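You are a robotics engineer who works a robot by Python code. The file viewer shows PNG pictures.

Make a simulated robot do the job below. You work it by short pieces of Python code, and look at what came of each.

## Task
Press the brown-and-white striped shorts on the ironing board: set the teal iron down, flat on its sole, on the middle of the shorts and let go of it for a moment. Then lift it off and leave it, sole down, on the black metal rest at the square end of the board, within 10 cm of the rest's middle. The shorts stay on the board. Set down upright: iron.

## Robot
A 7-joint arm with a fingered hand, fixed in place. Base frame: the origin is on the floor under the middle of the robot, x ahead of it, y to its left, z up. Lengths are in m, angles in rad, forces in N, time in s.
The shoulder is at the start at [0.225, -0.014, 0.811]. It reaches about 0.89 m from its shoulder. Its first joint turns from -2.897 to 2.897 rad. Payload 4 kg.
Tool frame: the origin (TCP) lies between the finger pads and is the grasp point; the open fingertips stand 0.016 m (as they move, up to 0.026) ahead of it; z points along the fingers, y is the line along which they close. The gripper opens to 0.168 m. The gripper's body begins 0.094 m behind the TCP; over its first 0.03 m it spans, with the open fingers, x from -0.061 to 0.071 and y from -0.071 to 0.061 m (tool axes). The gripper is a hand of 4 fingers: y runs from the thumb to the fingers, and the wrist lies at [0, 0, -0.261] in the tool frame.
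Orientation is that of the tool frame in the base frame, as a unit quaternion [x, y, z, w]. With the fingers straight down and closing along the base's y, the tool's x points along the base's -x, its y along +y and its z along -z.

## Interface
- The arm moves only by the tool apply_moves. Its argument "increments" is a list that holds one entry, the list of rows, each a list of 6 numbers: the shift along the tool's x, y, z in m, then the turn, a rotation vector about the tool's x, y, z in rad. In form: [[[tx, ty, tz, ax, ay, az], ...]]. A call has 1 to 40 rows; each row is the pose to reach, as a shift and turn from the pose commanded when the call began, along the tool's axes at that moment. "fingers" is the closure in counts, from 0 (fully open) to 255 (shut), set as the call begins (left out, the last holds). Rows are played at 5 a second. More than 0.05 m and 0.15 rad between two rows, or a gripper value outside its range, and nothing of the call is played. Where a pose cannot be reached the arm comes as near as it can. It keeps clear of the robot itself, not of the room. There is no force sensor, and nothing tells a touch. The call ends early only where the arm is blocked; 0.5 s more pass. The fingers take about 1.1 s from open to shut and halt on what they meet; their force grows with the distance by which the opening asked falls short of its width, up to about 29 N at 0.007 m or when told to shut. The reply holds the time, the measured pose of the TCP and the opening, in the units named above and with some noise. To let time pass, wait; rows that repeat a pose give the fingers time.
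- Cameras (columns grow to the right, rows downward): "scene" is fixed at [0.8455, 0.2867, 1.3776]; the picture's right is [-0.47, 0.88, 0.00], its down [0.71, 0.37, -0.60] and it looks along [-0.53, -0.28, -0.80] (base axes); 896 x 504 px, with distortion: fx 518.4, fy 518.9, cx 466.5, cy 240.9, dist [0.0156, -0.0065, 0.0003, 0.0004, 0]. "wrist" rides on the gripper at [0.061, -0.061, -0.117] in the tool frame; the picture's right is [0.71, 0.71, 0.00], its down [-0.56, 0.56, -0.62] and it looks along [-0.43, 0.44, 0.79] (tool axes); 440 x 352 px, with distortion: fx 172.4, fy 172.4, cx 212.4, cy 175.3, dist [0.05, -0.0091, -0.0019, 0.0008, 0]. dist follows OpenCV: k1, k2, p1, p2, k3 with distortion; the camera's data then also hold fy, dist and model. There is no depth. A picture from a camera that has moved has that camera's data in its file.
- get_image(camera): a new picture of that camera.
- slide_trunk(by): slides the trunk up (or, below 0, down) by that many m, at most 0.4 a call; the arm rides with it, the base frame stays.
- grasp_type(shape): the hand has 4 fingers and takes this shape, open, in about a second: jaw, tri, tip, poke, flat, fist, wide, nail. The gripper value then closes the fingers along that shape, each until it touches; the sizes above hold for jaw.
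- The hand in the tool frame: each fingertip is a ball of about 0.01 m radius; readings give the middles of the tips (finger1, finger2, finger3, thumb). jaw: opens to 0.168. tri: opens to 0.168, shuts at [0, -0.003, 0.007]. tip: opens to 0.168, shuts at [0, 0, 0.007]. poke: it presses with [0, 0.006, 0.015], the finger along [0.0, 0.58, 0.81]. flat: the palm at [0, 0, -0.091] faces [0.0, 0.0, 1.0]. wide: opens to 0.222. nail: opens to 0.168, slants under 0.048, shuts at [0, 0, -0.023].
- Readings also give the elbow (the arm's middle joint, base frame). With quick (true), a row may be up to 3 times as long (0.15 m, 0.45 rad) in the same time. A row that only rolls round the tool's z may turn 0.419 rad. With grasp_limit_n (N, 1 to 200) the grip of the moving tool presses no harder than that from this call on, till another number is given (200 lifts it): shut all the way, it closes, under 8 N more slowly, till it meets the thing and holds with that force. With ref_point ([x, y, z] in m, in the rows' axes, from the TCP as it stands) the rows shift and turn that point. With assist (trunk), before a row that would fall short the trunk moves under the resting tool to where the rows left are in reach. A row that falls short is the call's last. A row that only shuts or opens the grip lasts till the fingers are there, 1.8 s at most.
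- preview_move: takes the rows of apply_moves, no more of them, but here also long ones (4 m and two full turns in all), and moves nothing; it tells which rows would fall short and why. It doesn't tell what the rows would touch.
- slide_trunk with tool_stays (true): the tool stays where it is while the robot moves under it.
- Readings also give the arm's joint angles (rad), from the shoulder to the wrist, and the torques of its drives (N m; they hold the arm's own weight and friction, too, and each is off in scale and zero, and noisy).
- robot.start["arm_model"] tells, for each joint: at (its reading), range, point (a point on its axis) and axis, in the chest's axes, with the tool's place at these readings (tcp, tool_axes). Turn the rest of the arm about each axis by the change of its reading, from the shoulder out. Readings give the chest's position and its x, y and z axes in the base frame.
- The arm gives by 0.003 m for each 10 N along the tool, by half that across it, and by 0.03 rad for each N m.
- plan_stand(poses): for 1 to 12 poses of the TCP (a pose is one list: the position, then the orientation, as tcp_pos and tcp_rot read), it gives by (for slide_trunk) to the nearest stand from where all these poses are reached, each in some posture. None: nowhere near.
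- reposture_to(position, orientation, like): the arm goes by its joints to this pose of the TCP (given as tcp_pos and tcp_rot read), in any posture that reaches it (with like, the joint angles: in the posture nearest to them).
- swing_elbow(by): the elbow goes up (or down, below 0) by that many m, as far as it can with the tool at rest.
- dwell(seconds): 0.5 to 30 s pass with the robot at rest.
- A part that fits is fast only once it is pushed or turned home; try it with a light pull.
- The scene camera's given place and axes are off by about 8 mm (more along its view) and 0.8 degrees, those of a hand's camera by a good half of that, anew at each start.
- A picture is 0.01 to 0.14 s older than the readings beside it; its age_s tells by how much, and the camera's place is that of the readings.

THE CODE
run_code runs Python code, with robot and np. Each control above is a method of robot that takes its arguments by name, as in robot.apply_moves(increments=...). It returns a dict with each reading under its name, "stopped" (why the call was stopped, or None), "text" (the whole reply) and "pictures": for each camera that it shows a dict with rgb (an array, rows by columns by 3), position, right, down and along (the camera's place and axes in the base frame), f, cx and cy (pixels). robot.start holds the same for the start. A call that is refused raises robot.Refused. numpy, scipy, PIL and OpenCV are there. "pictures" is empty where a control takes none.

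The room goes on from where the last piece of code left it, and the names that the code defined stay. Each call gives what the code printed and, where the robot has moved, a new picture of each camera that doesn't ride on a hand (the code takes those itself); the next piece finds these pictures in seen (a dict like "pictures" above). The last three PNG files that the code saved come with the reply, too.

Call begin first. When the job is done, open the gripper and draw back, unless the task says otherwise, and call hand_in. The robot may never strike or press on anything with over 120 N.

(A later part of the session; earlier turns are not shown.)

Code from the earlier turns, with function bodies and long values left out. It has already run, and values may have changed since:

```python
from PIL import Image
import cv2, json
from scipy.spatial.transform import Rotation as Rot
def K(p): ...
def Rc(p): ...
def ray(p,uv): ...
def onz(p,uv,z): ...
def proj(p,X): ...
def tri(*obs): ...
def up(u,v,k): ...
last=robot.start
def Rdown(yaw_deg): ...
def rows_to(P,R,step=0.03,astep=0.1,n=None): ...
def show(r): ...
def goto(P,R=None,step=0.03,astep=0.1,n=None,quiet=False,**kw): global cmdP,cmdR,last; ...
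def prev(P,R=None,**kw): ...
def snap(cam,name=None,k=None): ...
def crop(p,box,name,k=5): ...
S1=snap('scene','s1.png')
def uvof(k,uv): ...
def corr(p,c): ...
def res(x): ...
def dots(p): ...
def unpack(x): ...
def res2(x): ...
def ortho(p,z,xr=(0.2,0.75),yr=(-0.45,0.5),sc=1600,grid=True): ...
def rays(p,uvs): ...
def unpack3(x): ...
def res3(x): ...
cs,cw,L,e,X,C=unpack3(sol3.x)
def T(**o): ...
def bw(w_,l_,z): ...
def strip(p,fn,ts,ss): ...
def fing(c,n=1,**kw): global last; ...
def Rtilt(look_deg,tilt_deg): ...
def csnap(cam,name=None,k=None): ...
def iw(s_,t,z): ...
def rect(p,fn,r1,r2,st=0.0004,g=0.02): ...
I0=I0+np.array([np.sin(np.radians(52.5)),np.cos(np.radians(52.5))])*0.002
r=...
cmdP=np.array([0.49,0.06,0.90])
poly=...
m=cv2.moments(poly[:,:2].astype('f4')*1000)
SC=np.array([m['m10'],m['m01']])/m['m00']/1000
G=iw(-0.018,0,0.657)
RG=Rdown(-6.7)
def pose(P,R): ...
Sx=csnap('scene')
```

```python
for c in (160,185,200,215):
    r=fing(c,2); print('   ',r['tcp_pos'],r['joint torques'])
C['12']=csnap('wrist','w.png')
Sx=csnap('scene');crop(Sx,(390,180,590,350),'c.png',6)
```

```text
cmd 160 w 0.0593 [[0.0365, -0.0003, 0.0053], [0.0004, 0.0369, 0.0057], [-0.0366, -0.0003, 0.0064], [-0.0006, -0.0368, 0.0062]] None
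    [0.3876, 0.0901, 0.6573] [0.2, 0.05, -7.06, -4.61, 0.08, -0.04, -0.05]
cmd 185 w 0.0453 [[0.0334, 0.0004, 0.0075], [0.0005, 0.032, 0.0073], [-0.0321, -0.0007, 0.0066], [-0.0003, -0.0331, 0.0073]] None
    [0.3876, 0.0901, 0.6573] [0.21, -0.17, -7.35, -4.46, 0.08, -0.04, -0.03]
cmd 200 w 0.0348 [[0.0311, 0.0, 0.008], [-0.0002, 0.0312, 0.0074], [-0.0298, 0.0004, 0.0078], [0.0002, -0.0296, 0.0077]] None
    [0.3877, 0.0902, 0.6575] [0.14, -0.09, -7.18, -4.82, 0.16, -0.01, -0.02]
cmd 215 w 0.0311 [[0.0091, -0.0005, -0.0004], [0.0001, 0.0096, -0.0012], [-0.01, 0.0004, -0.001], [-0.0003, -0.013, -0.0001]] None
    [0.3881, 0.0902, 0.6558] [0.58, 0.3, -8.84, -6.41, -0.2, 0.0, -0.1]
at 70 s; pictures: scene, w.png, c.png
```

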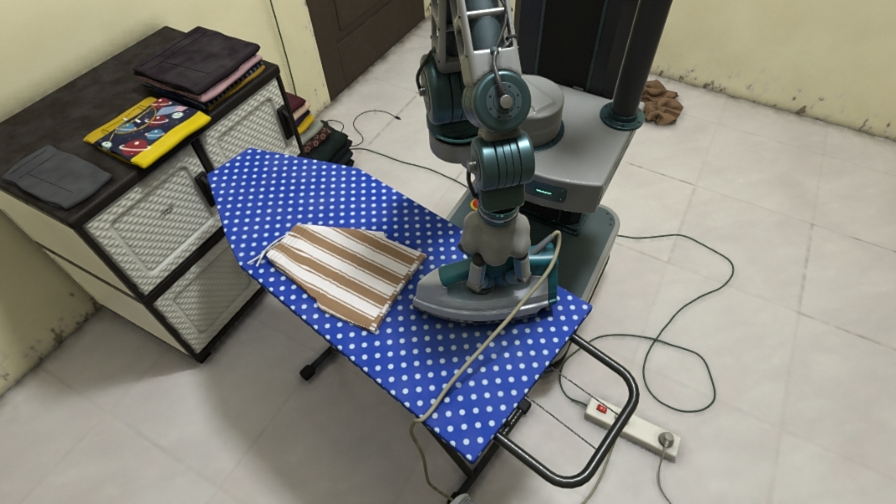

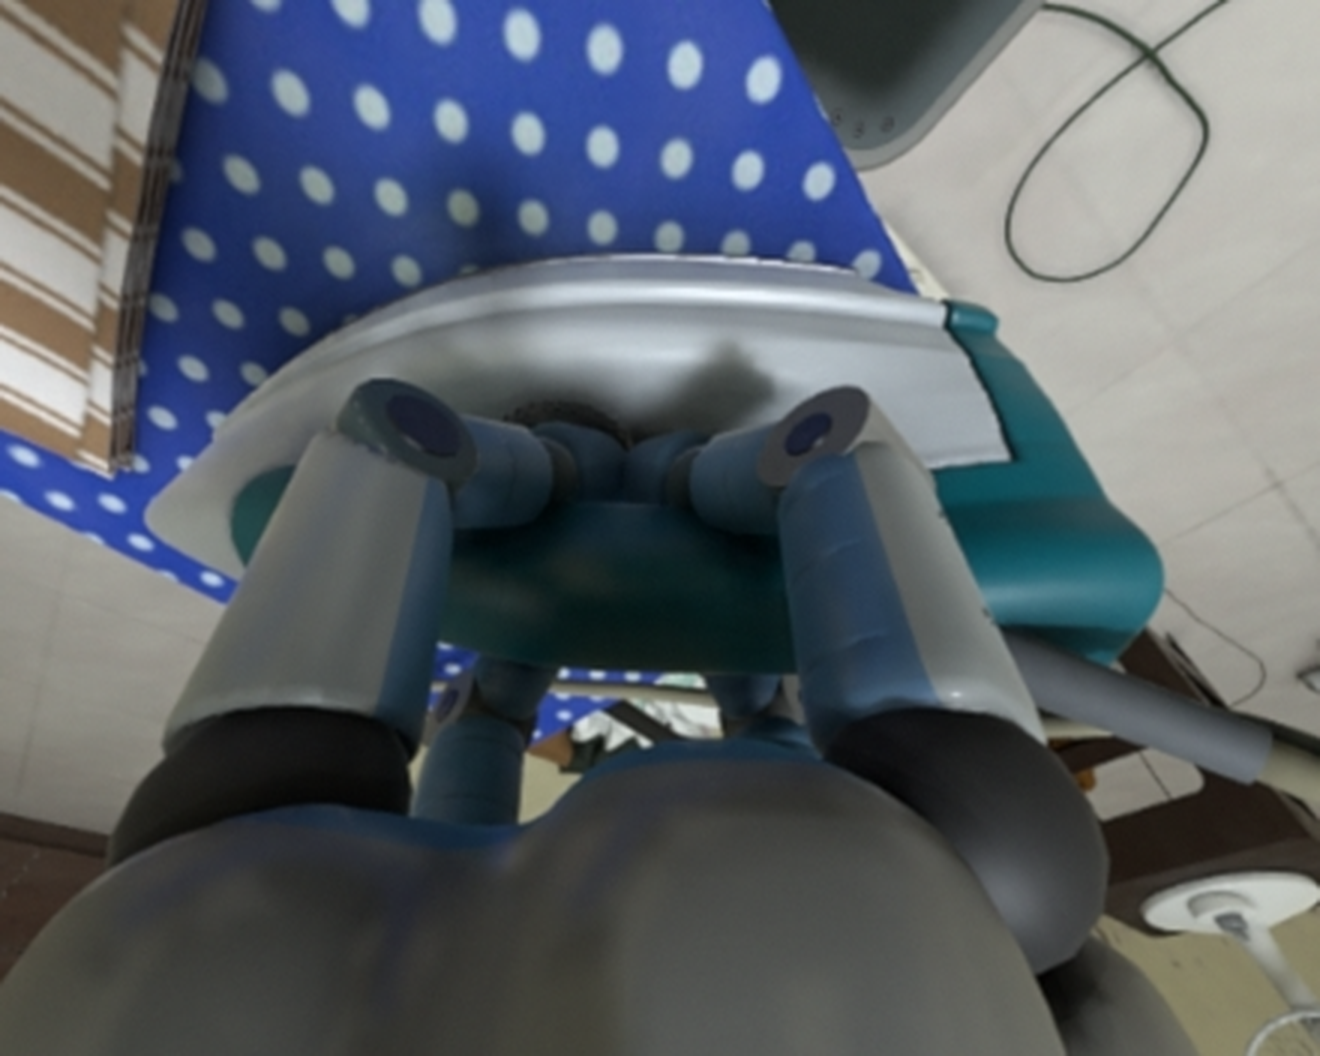

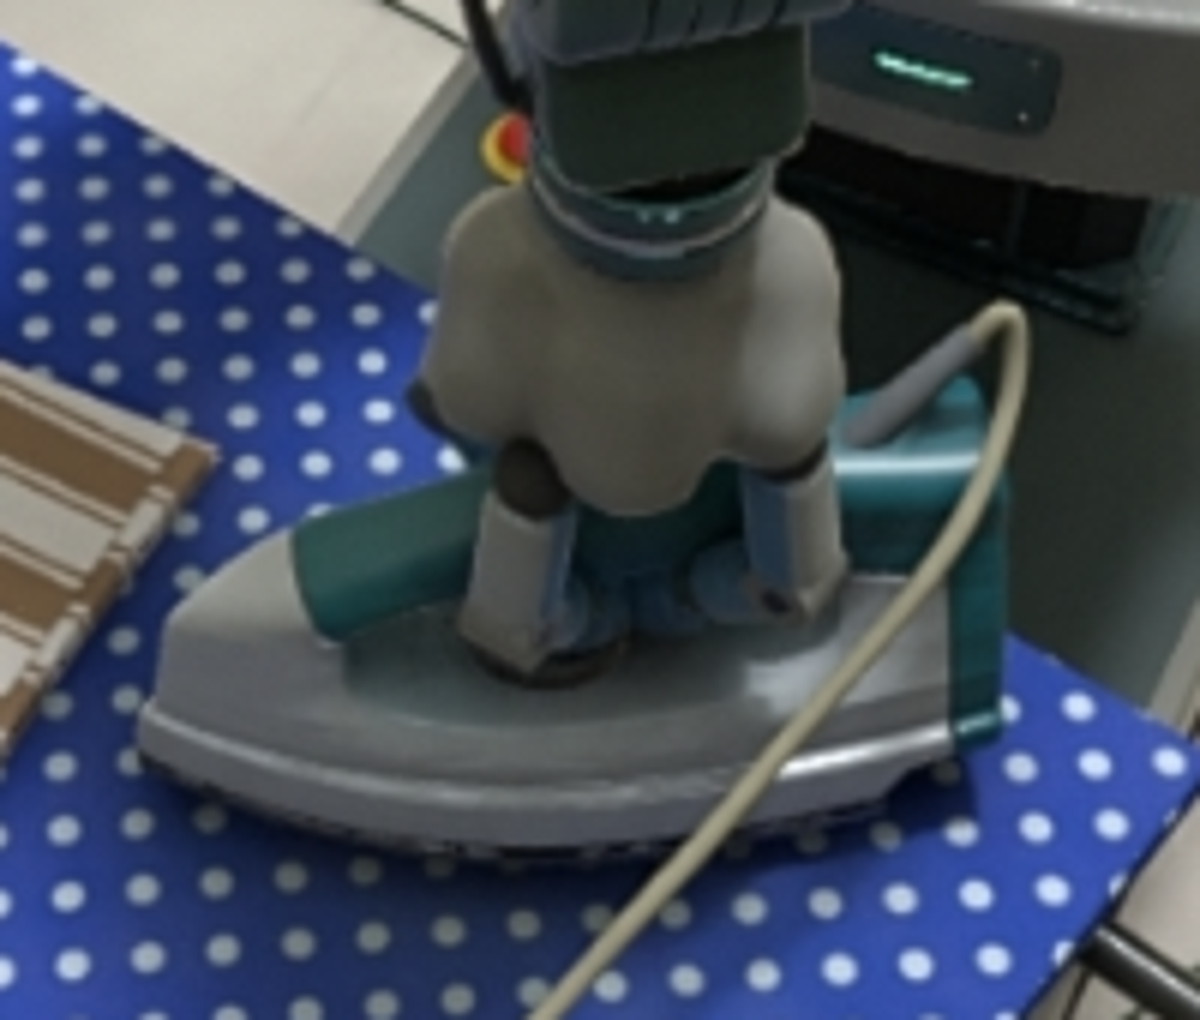

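```python
r=goto(G+[0,0,0.035],RG,step=0.006); print(r['fingertips'])
r=robot.dwell(seconds=1.0); show(r); print(r['fingertips'])
C['13']=csnap('wrist','w.png')
Sx=csnap('scene');crop(Sx,(390,180,590,350),'c.png',6)
```

```text
t 71.6 stopped None pos [0.3917 0.0872 0.691 ] rot [ 0.066  0.998 -0.005 -0.001] w 0.03
  q [0.545, -1.3, -0.014, 2.379, 0.007, 0.784, -0.689] tau [-1.15, -1.4, -10.12, -6.9, -1.71, 0.68, -0.53]
[[0.0112, -0.0001, 0.0001], [-0.0001, 0.0129, 0.001], [-0.0115, 0.0, 0.0009], [-0.0003, -0.0147, 0.0008]]
t 72.6 stopped None pos [0.3907 0.0883 0.6919] rot [ 0.066  0.998 -0.002 -0.001] w 0.0298
  q [0.546, -1.299, -0.014, 2.381, 0.003, 0.78, -0.689] tau [-0.93, -1.72, -10.12, -6.4, -1.61, 0.44, -0.46]
[[0.0118, -0.0004, 0.0013], [0.0, 0.0139, 0.0017], [-0.0122, 0.0005, 0.0011], [-0.0004, -0.0142, 0.0017]]
at 73 s; pictures: scene, w.png, c.png
```

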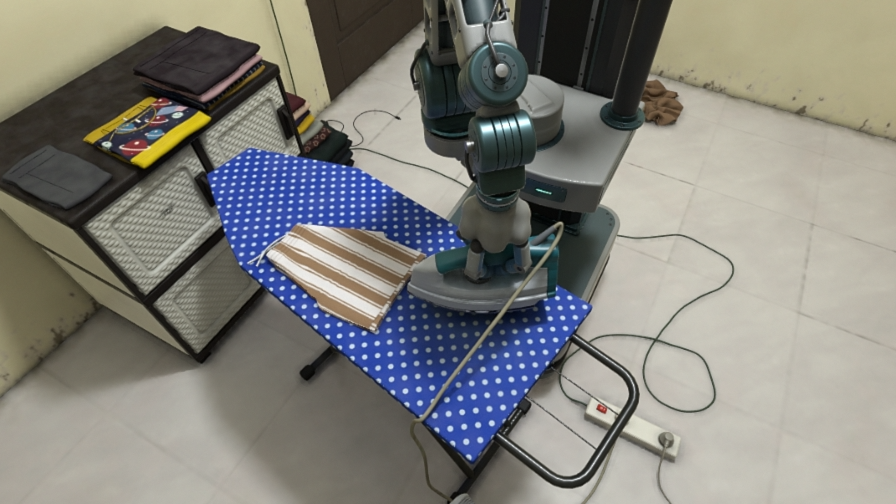

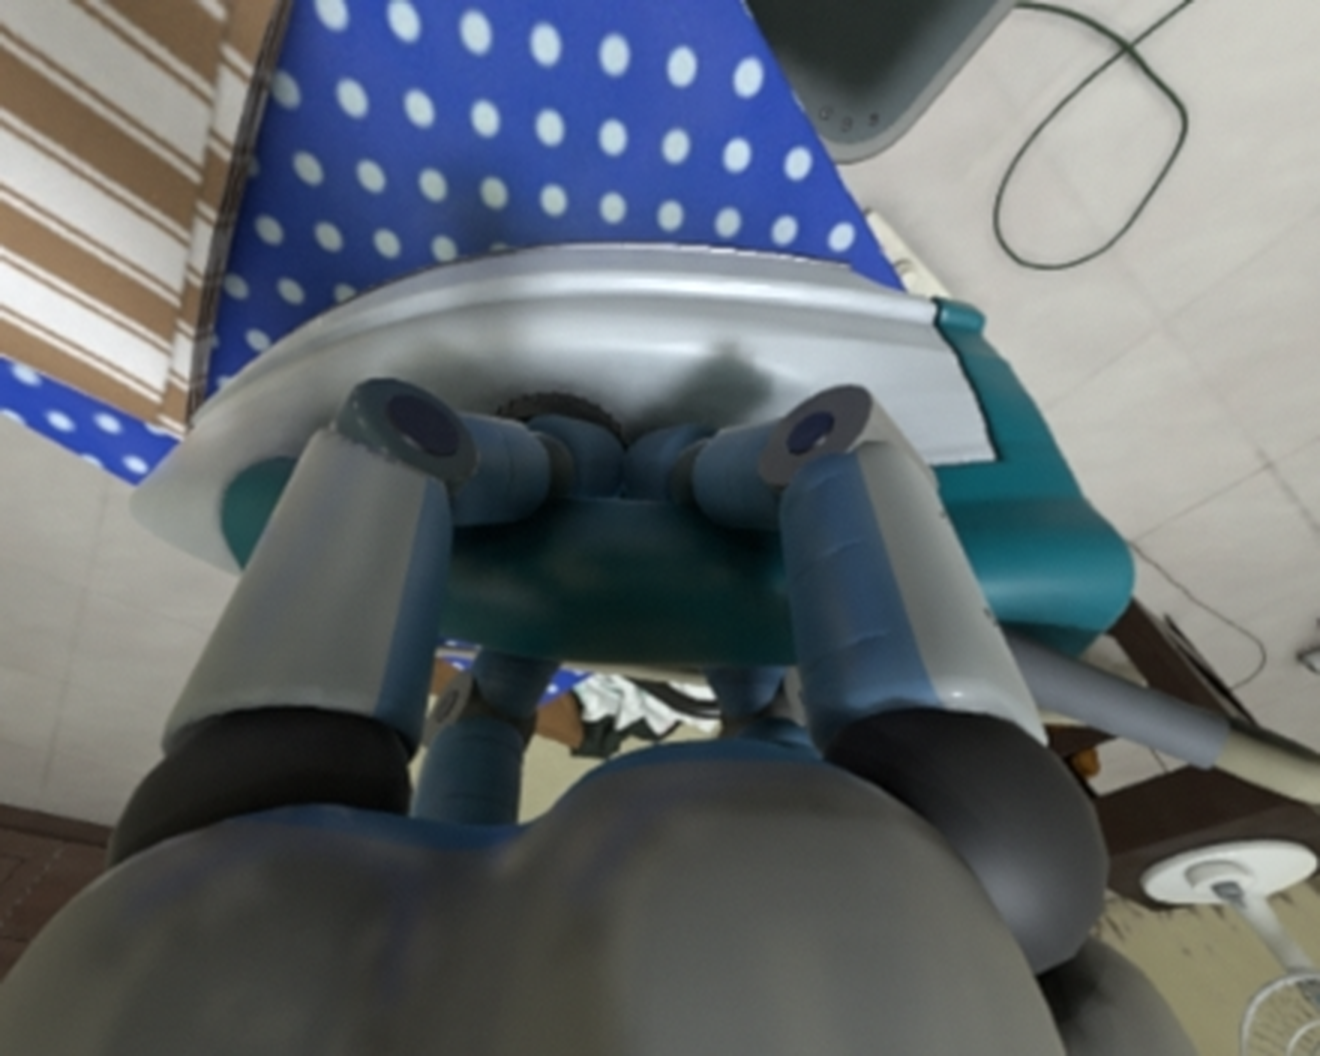

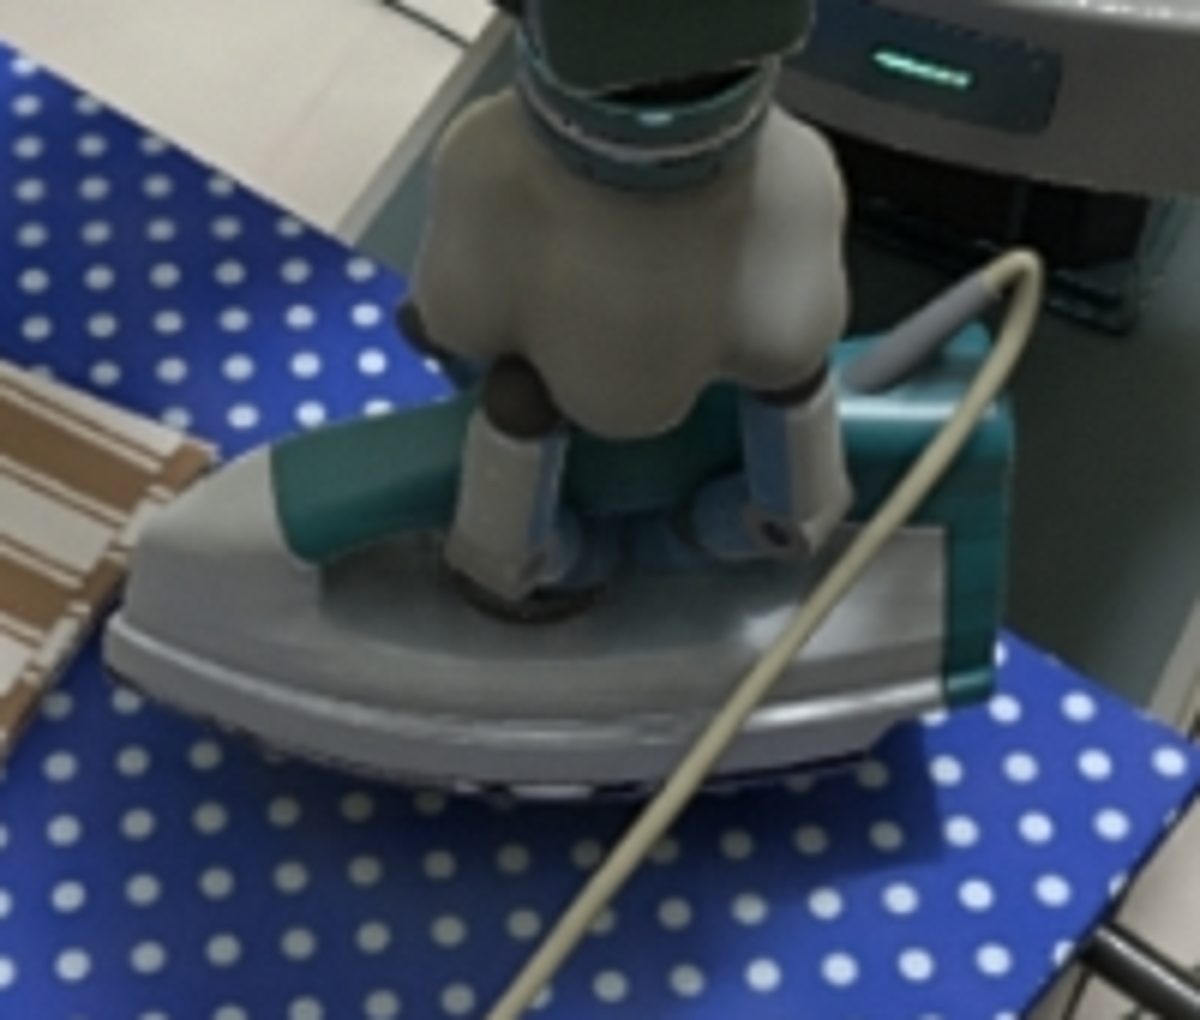

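```python
box=(380,330,620,504)
a_=Image.fromarray(S1['rgb']).crop(box).resize((960,696),Image.BICUBIC);b_=Image.fromarray(Sx['rgb']).crop(box).resize((960,696),Image.BICUBIC)
Image.fromarray(np.hstack([a_,b_])).save('c.png')
AM=robot.start['arm_model']
def fk(r):
    q=np.array(r['joint angles'])-np.array(AM['at']); R=np.eye(3);t=np.zeros(3);out=[]
    ch=np.array(r['chest position']);
    for i in range(7):
        ax=np.array(AM['axis'][i]);pt=np.array(AM['point'][i])
        out.append((R@pt+t+ch,R@ax))
        Ri=Rot.from_rotvec(ax/np.linalg.norm(ax)*q[i]).as_matrix()
        t=t+R@(pt-Ri@pt);R=R@Ri
    return out,R@np.array(AM['tcp'])+t+ch
r=robot.dwell(seconds=0.5); print(r['text'])
J,tcp=fk(r);print(tcp)
P=np.array([0.315,0.17,0.755]);d=np.array([0.635,0.09,0.58])-P;d/=np.linalg.norm(d)
print('drive torque per N of cord',np.round([-ax@np.cross(P-pt,d) for pt,ax in J],3))
print('per N weight',np.round([-ax@np.cross(tcp-pt,[0,0,-1]) for pt,ax in J],3))
```

```text
t: 73.1
tcp_pos: [0.3907, 0.0883, 0.6919]
tcp_rot: [0.066, 0.998, -0.002, -0.001]
width: 0.0298
shape: jaw
fingertips: [[0.0118, -0.0004, 0.0013], [0.0, 0.0139, 0.0017], [-0.0122, 0.0005, 0.0011], [-0.0006, -0.0141, 0.0003]]
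joint angles: [0.546, -1.299, -0.014, 2.381, 0.003, 0.78, -0.691]
joint torques: [-1.12, -1.6, -10.12, -6.81, -1.54, 0.51, -0.45]
elbow: [0.2256, -0.0639, 1.1323]
trunk travel left (down, up): [-0.353, 0.237]
chest position: [0.0004, -0.0004, 0.8691]
chest axes: [[1.0, 0.0, -0.0009], [0.0, 1.0, -0.0001], [0.0009, 0.0001, 1.0]]
[0.39022903 0.08851481 0.69159177]
drive torque per N of cord [-0.201 -0.244 -0.066  0.075 -0.234  0.095 -0.054]
per N weight [-0.    -0.    -0.257 -0.225  0.001  0.001 -0.   ]
at 73 s; pictures: scene, c.png
```

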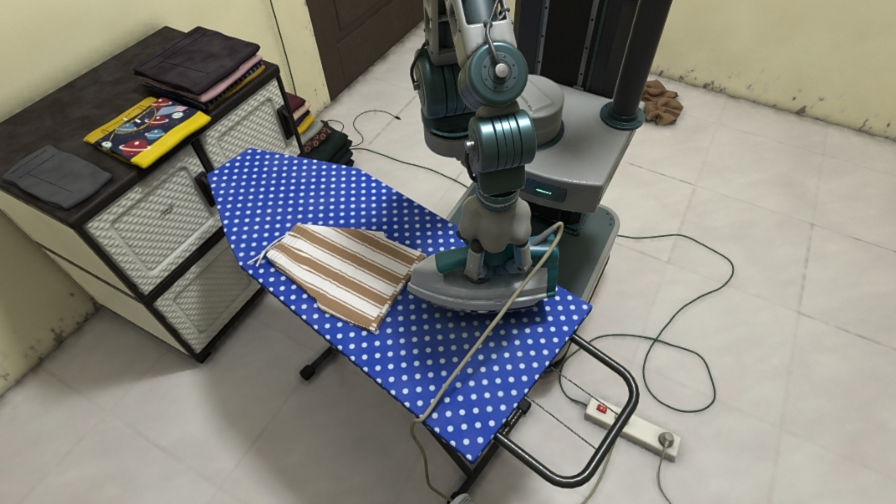

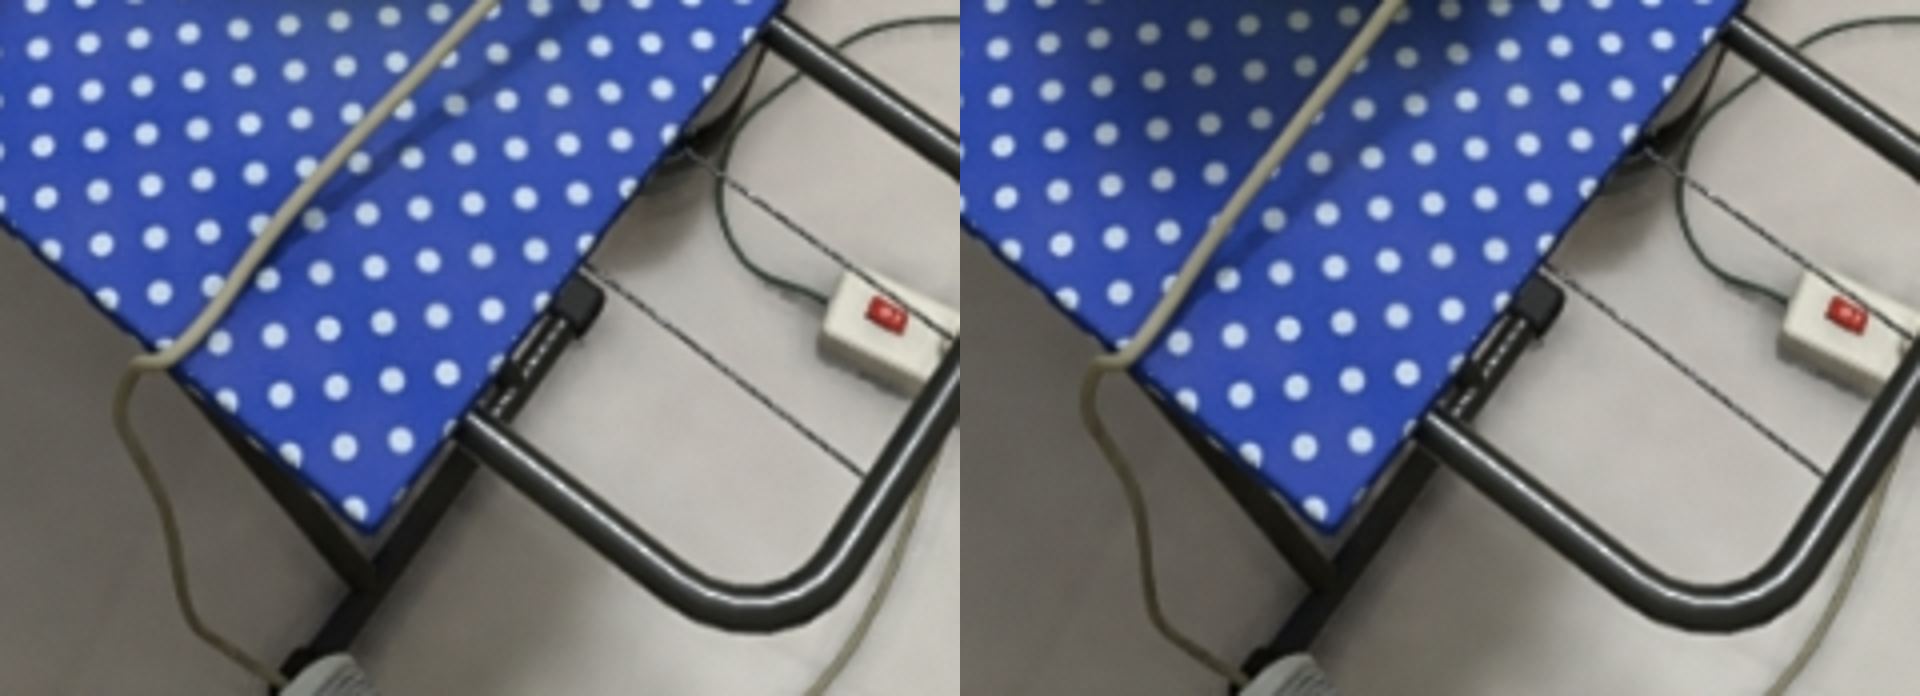

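```python
r=goto([0.43,0.075,0.695],RG,step=0.006); print(r['fingertips'])
r=robot.dwell(seconds=1.0); show(r); print(r['fingertips'])
C['14']=csnap('wrist','w.png')
Sx=csnap('scene');crop(Sx,(360,200,620,504),'c.png',4)
```

```text
t 75.2 stopped None pos [0.4304 0.0742 0.6958] rot [0.057 0.998 0.001 0.   ] w 0.0306
  q [0.576, -1.196, 0.059, 2.278, -0.002, 0.803, -0.838] tau [0.44, -0.24, -10.88, -7.38, 0.25, -0.09, -0.02]
[[0.0111, 0.0, 0.0002], [-0.0003, 0.0124, 0.0004], [-0.0122, 0.0, -0.0001], [0.0002, -0.0147, 0.0013]]
t 76.2 stopped None pos [0.4303 0.0744 0.6958] rot [0.057 0.998 0.001 0.   ] w 0.0302
  q [0.576, -1.196, 0.059, 2.278, 0.0, 0.803, -0.838] tau [0.36, 0.12, -10.64, -7.3, 0.12, -0.09, -0.01]
[[0.0111, 0.0, 0.0002], [0.0003, 0.0111, 0.0003], [-0.0113, 0.0004, -0.0001], [0.0002, -0.0147, 0.0013]]
at 76 s; pictures: scene, w.png, c.png
```

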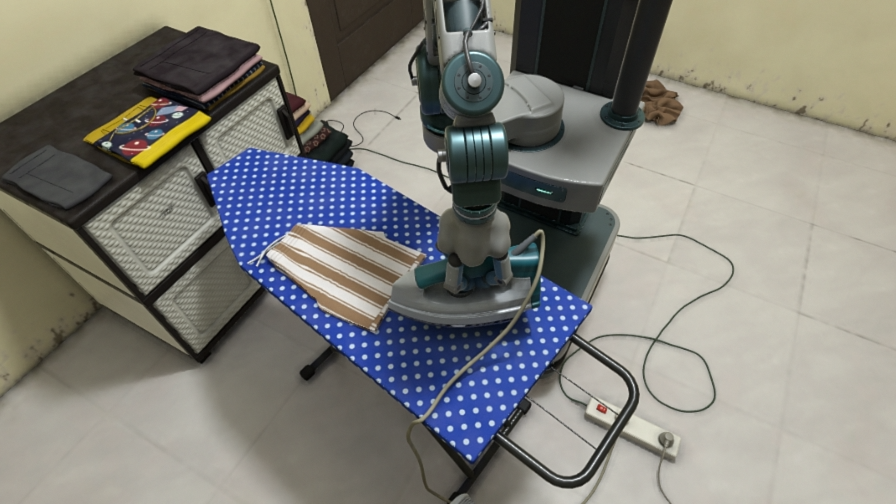

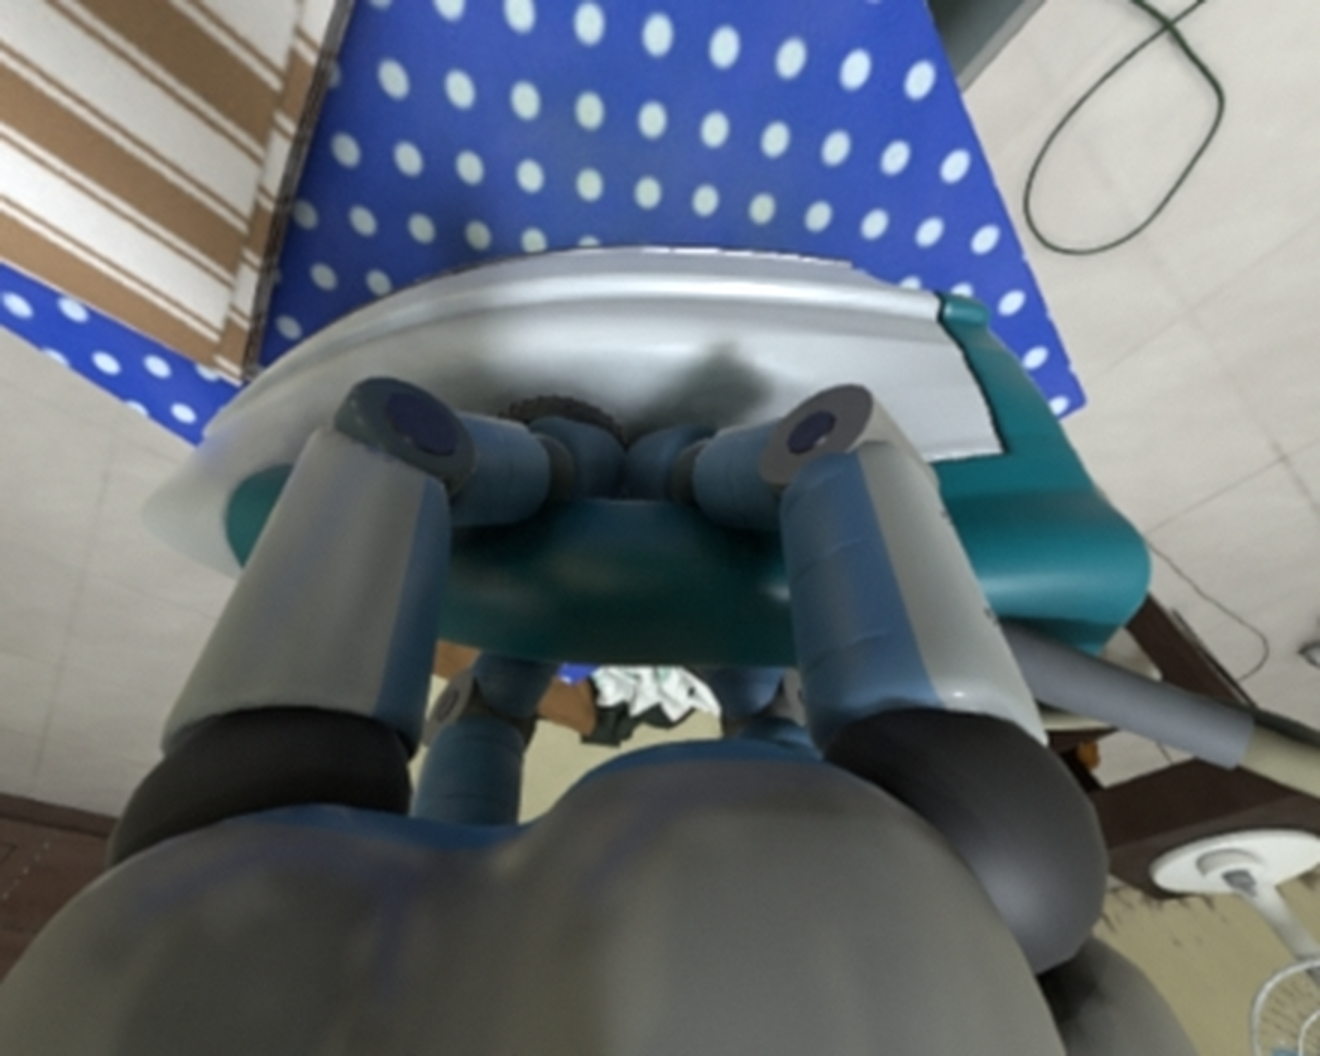

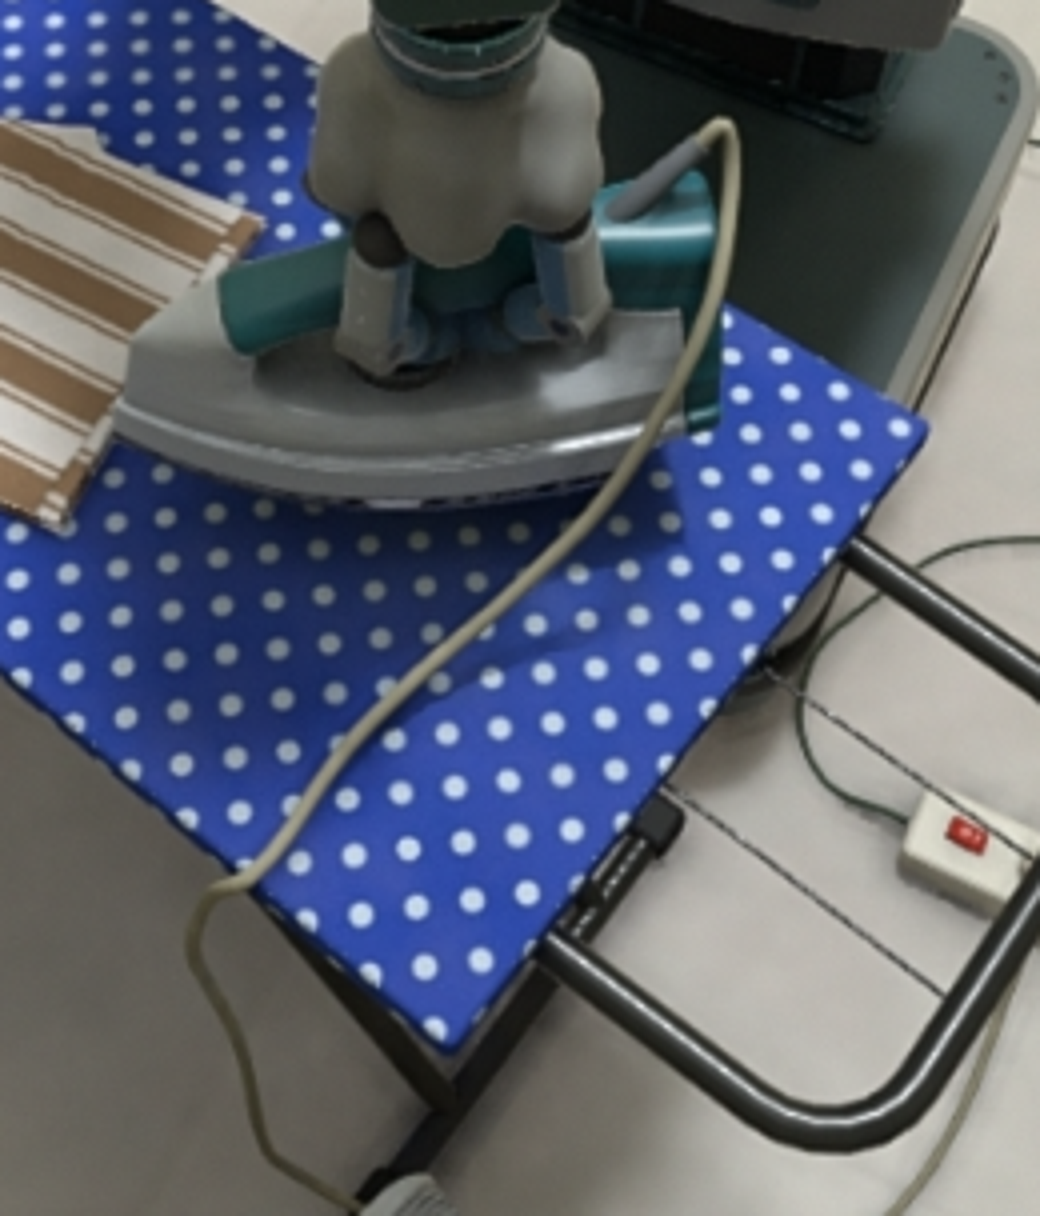

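```python
def tug(r):
    t=r['joint torques']; return max(abs(t[4])/0.6,abs(t[6])/0.2)
for P,y in (([0.45,0.0,0.702],-15),([0.455,-0.09,0.702],-30),([0.455,-0.176,0.702],-43)):
    r=goto(P,Rdown(y),step=0.01,astep=0.03); print(r['fingertips'])
    if tug(r)>1: print('tug');break
r=robot.dwell(seconds=1.0); show(r)
C['15']=csnap('wrist','w.png')
Sx=csnap('scene');crop(Sx,(230,150,530,450),'c.png',4)
```

```text
t 78.4 stopped None pos [ 4.512e-01 -7.000e-04  7.018e-01] rot [ 0.129  0.992  0.001 -0.002] w 0.0305
  q [0.756, -1.154, 0.082, 2.225, -0.003, 0.836, -0.913] tau [0.04, 0.26, -10.54, -7.25, 0.23, -0.17, -0.06]
[[0.0111, 0.0, 0.0002], [0.0003, 0.0111, 0.0003], [-0.0113, 0.0004, -0.0001], [-0.0009, -0.0139, 0.0]]
t 81.0 stopped None pos [ 0.4549 -0.0901  0.7029] rot [0.259 0.966 0.    0.   ] w 0.031
  q [0.89, -1.021, 0.079, 2.224, 0.0, 0.841, -0.916] tau [0.48, -0.29, -11.14, -7.27, 0.14, -0.03, -0.06]
[[0.0111, 0.0, 0.0002], [0.0003, 0.0111, 0.0003], [-0.0113, 0.0004, -0.0001], [-0.0001, -0.0131, 0.0004]]
t 83.4 stopped None pos [ 0.4558 -0.1762  0.7026] rot [0.365 0.931 0.    0.   ] w 0.0301
  q [0.997, -0.878, 0.127, 2.164, 0.0, 0.85, -0.942] tau [-0.11, -0.4, -12.02, -7.3, 0.17, -0.11, -0.01]
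[[0.0111, 0.0, 0.0002], [0.0003, 0.0111, 0.0003], [-0.0113, 0.0004, -0.0001], [-0.0001, -0.0131, 0.0004]]
t 84.5 stopped None pos [ 0.4558 -0.176   0.7027] rot [0.365 0.931 0.    0.   ] w 0.0306
  q [0.997, -0.878, 0.126, 2.166, 0.002, 0.85, -0.942] tau [0.35, -0.08, -11.71, -7.55, 0.04, -0.04, 0.01]
at 84 s; pictures: scene, w.png, c.png
```

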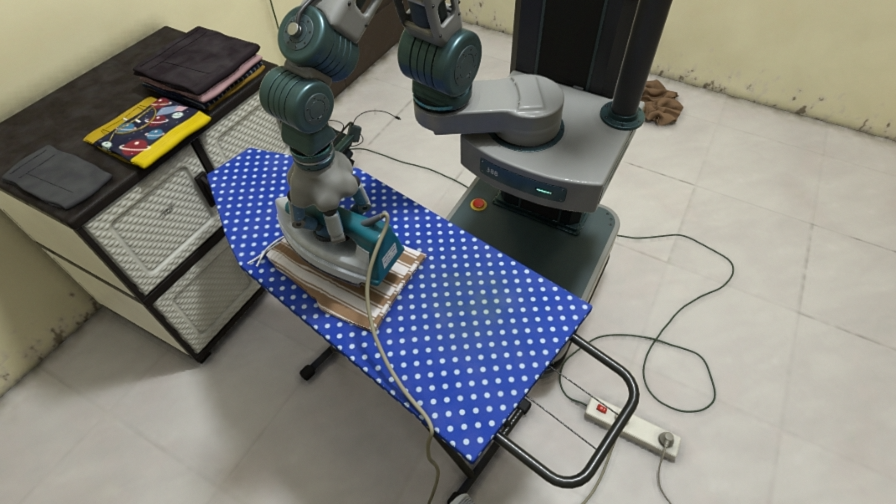

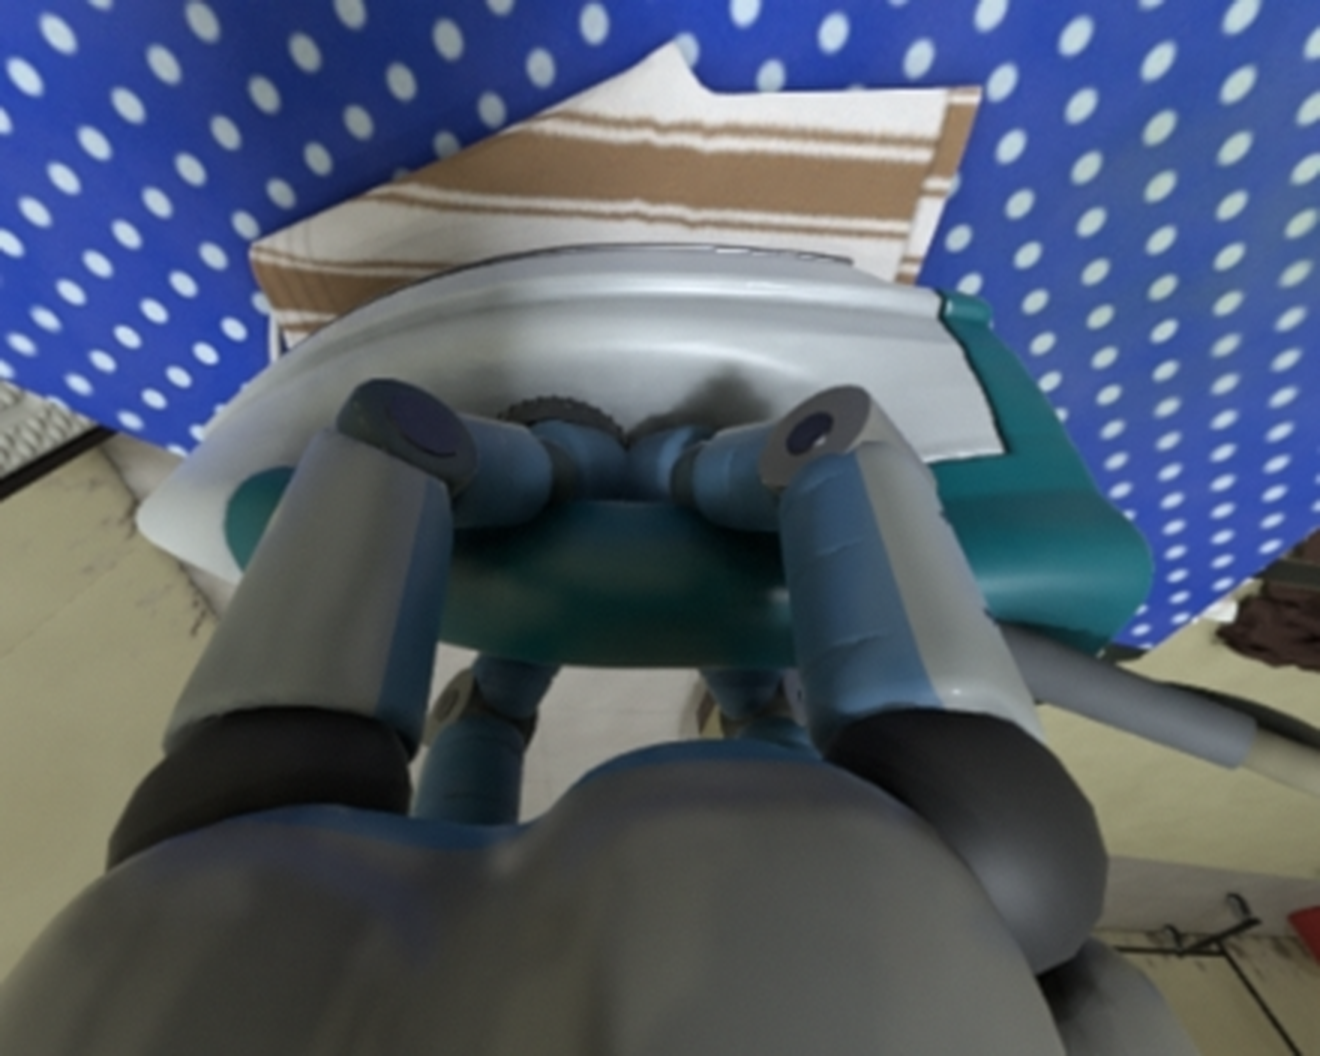

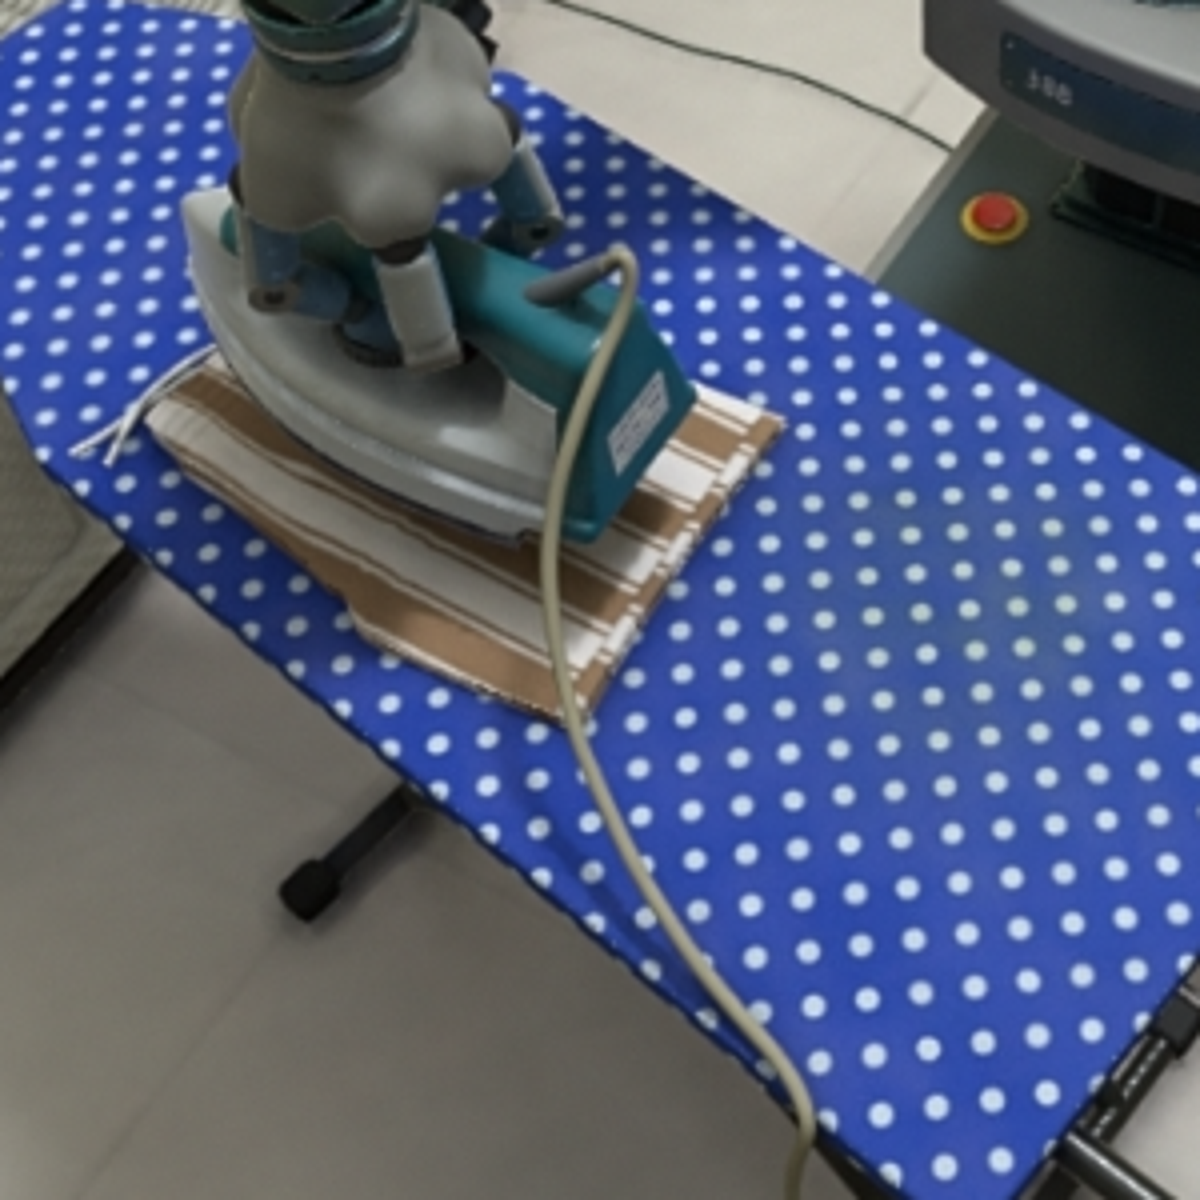

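```python
def line(r): 
    t=r['joint torques']; ft=np.array(r['fingertips'])
    print('t %.1f cmdz %.4f pos'%(r['t'],cmdP[2]),r['tcp_pos'],'tau',t,'tipz %.4f'%ft[:,2].mean())
XY=[0.455,-0.176];RS=Rdown(-43)
r=goto(XY+[0.676],RS,step=0.007,quiet=True);line(r)
r=goto(XY+[0.672],RS,quiet=True);line(r)
base=np.array(r['joint torques'])
for z in np.arange(0.669,0.650,-0.003):
    r=goto(XY+[z],RS,quiet=True);line(r)
    t=np.array(r['joint torques'])
    if (t[2]-base[2])+(t[3]-base[3])>1.6: break
C['16']=csnap('wrist','w.png')
Sx=csnap('scene');crop(Sx,(240,170,460,370),'c.png',5)
```

```text
t 85.8 cmdz 0.6760 pos [0.4558, -0.1749, 0.6762] tau [0.38, 0.03, -12.58, -7.27, 0.06, 0.02, -0.01] tipz -0.0000
t 86.5 cmdz 0.6720 pos [0.4542, -0.177, 0.6721] tau [0.22, -0.04, -12.61, -6.83, 0.06, -0.08, 0.0] tipz -0.0000
t 87.3 cmdz 0.6690 pos [0.4552, -0.176, 0.6684] tau [0.11, -0.05, -12.7, -6.83, 0.05, -0.03, -0.03] tipz -0.0000
t 88.0 cmdz 0.6660 pos [0.455, -0.1768, 0.6642] tau [0.03, 0.17, -12.52, -7.06, 0.03, -0.04, -0.02] tipz 0.0003
t 88.8 cmdz 0.6630 pos [0.4552, -0.1765, 0.6626] tau [0.15, -0.09, -12.74, -6.65, 0.04, -0.07, -0.01] tipz 0.0000
t 89.5 cmdz 0.6600 pos [0.4546, -0.1758, 0.6592] tau [0.11, 0.03, -12.69, -6.68, 0.02, -0.04, -0.02] tipz 0.0000
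t 90.3 cmdz 0.6570 pos [0.4566, -0.1763, 0.6558] tau [0.05, -0.08, -12.9, -6.61, 0.02, -0.03, -0.01] tipz 0.0002
t 91.0 cmdz 0.6540 pos [0.4552, -0.1766, 0.6529] tau [0.14, -0.03, -12.88, -6.6, 0.03, 0.02, -0.05] tipz 0.0002
t 91.8 cmdz 0.6510 pos [0.4544, -0.1776, 0.6516] tau [0.41, -0.07, -11.75, -5.33, 0.13, 0.06, 0.01] tipz 0.0002
at 92 s; pictures: scene, w.png, c.png
```

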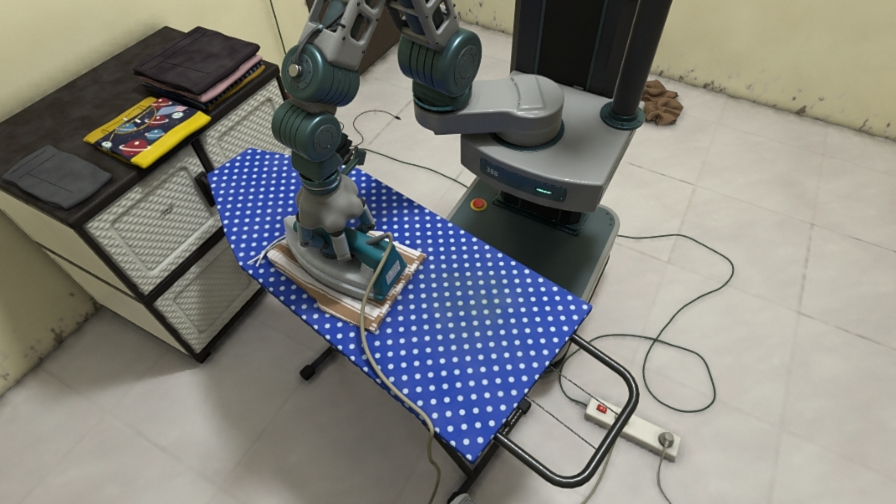

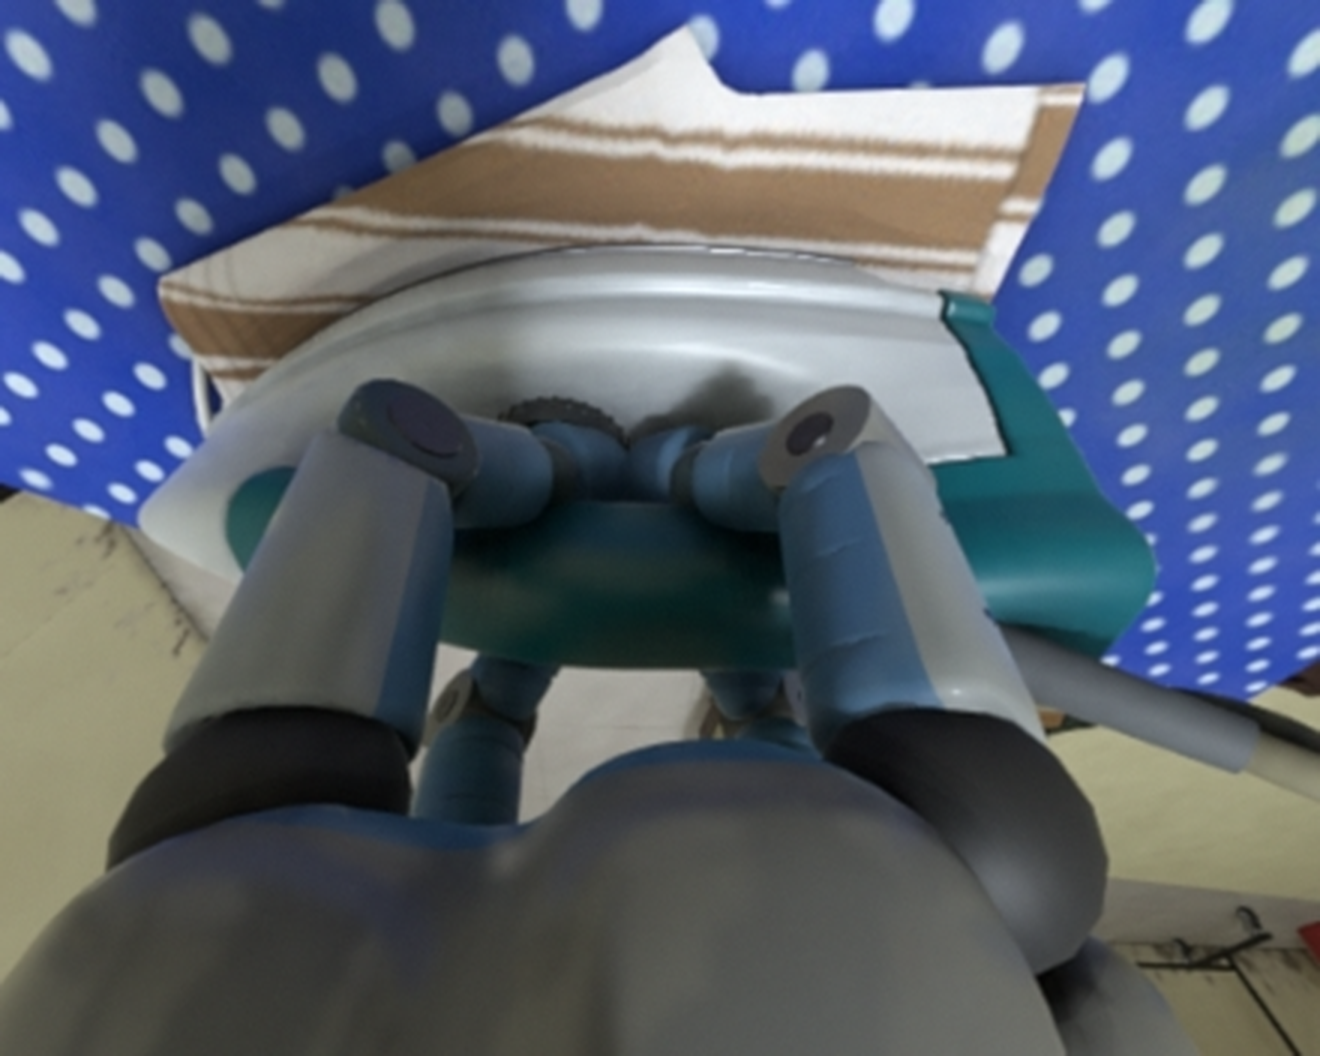

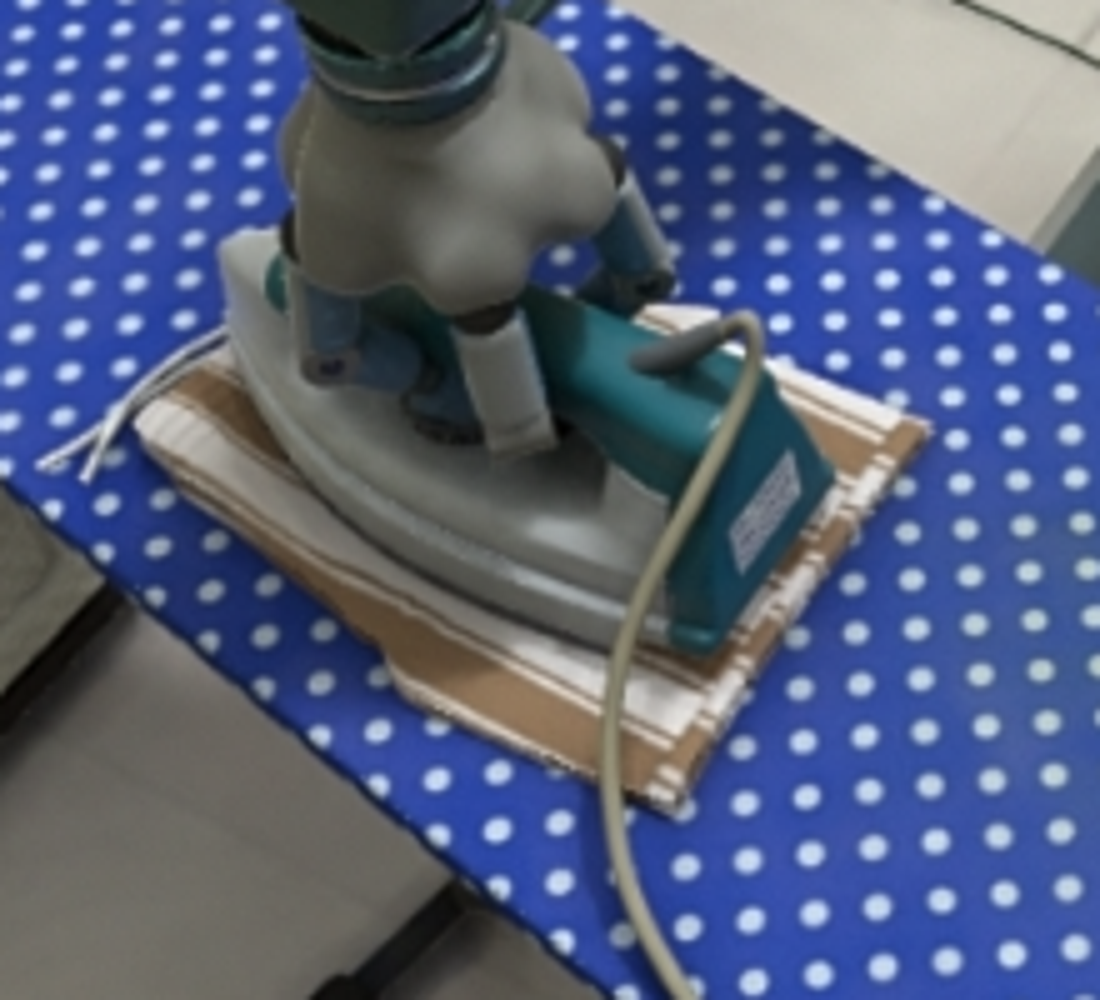

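```python
r=goto(XY+[0.6545],RS,quiet=True);line(r)
r=goto(XY+[0.663],RS,n=3,fingers=110,quiet=True);line(r);print(r['fingertips'],r['width'])
r=robot.dwell(seconds=2.0);line(r);print(r['fingertips'],r['width'])
C['17']=csnap('wrist','w.png')
Sx=csnap('scene');crop(Sx,(240,170,460,370),'c.png',5)
```

```text
t 92.5 cmdz 0.6545 pos [0.4554, -0.1767, 0.6534] tau [-0.07, 0.07, -12.51, -6.56, 0.13, -0.09, -0.03] tipz 0.0002
t 93.7 cmdz 0.6630 pos [0.4549, -0.1764, 0.6615] tau [0.02, 0.19, -9.76, -4.83, 0.09, -0.04, -0.03] tipz 0.0060
[[0.0615, 0.0007, 0.0057], [-0.0005, 0.0606, 0.006], [-0.0613, 0.0, 0.0061], [-0.0008, -0.0613, 0.0062]] 0.1005
t 95.7 cmdz 0.6630 pos [0.4547, -0.1764, 0.6613] tau [0.24, 0.07, -9.98, -4.88, 0.07, -0.03, -0.07] tipz 0.0071
[[0.0574, 0.0, 0.007], [0.0002, 0.0568, 0.007], [-0.058, -0.0005, 0.0073], [-0.0001, -0.0573, 0.0072]] 0.0957
at 96 s; pictures: scene, w.png, c.png
```

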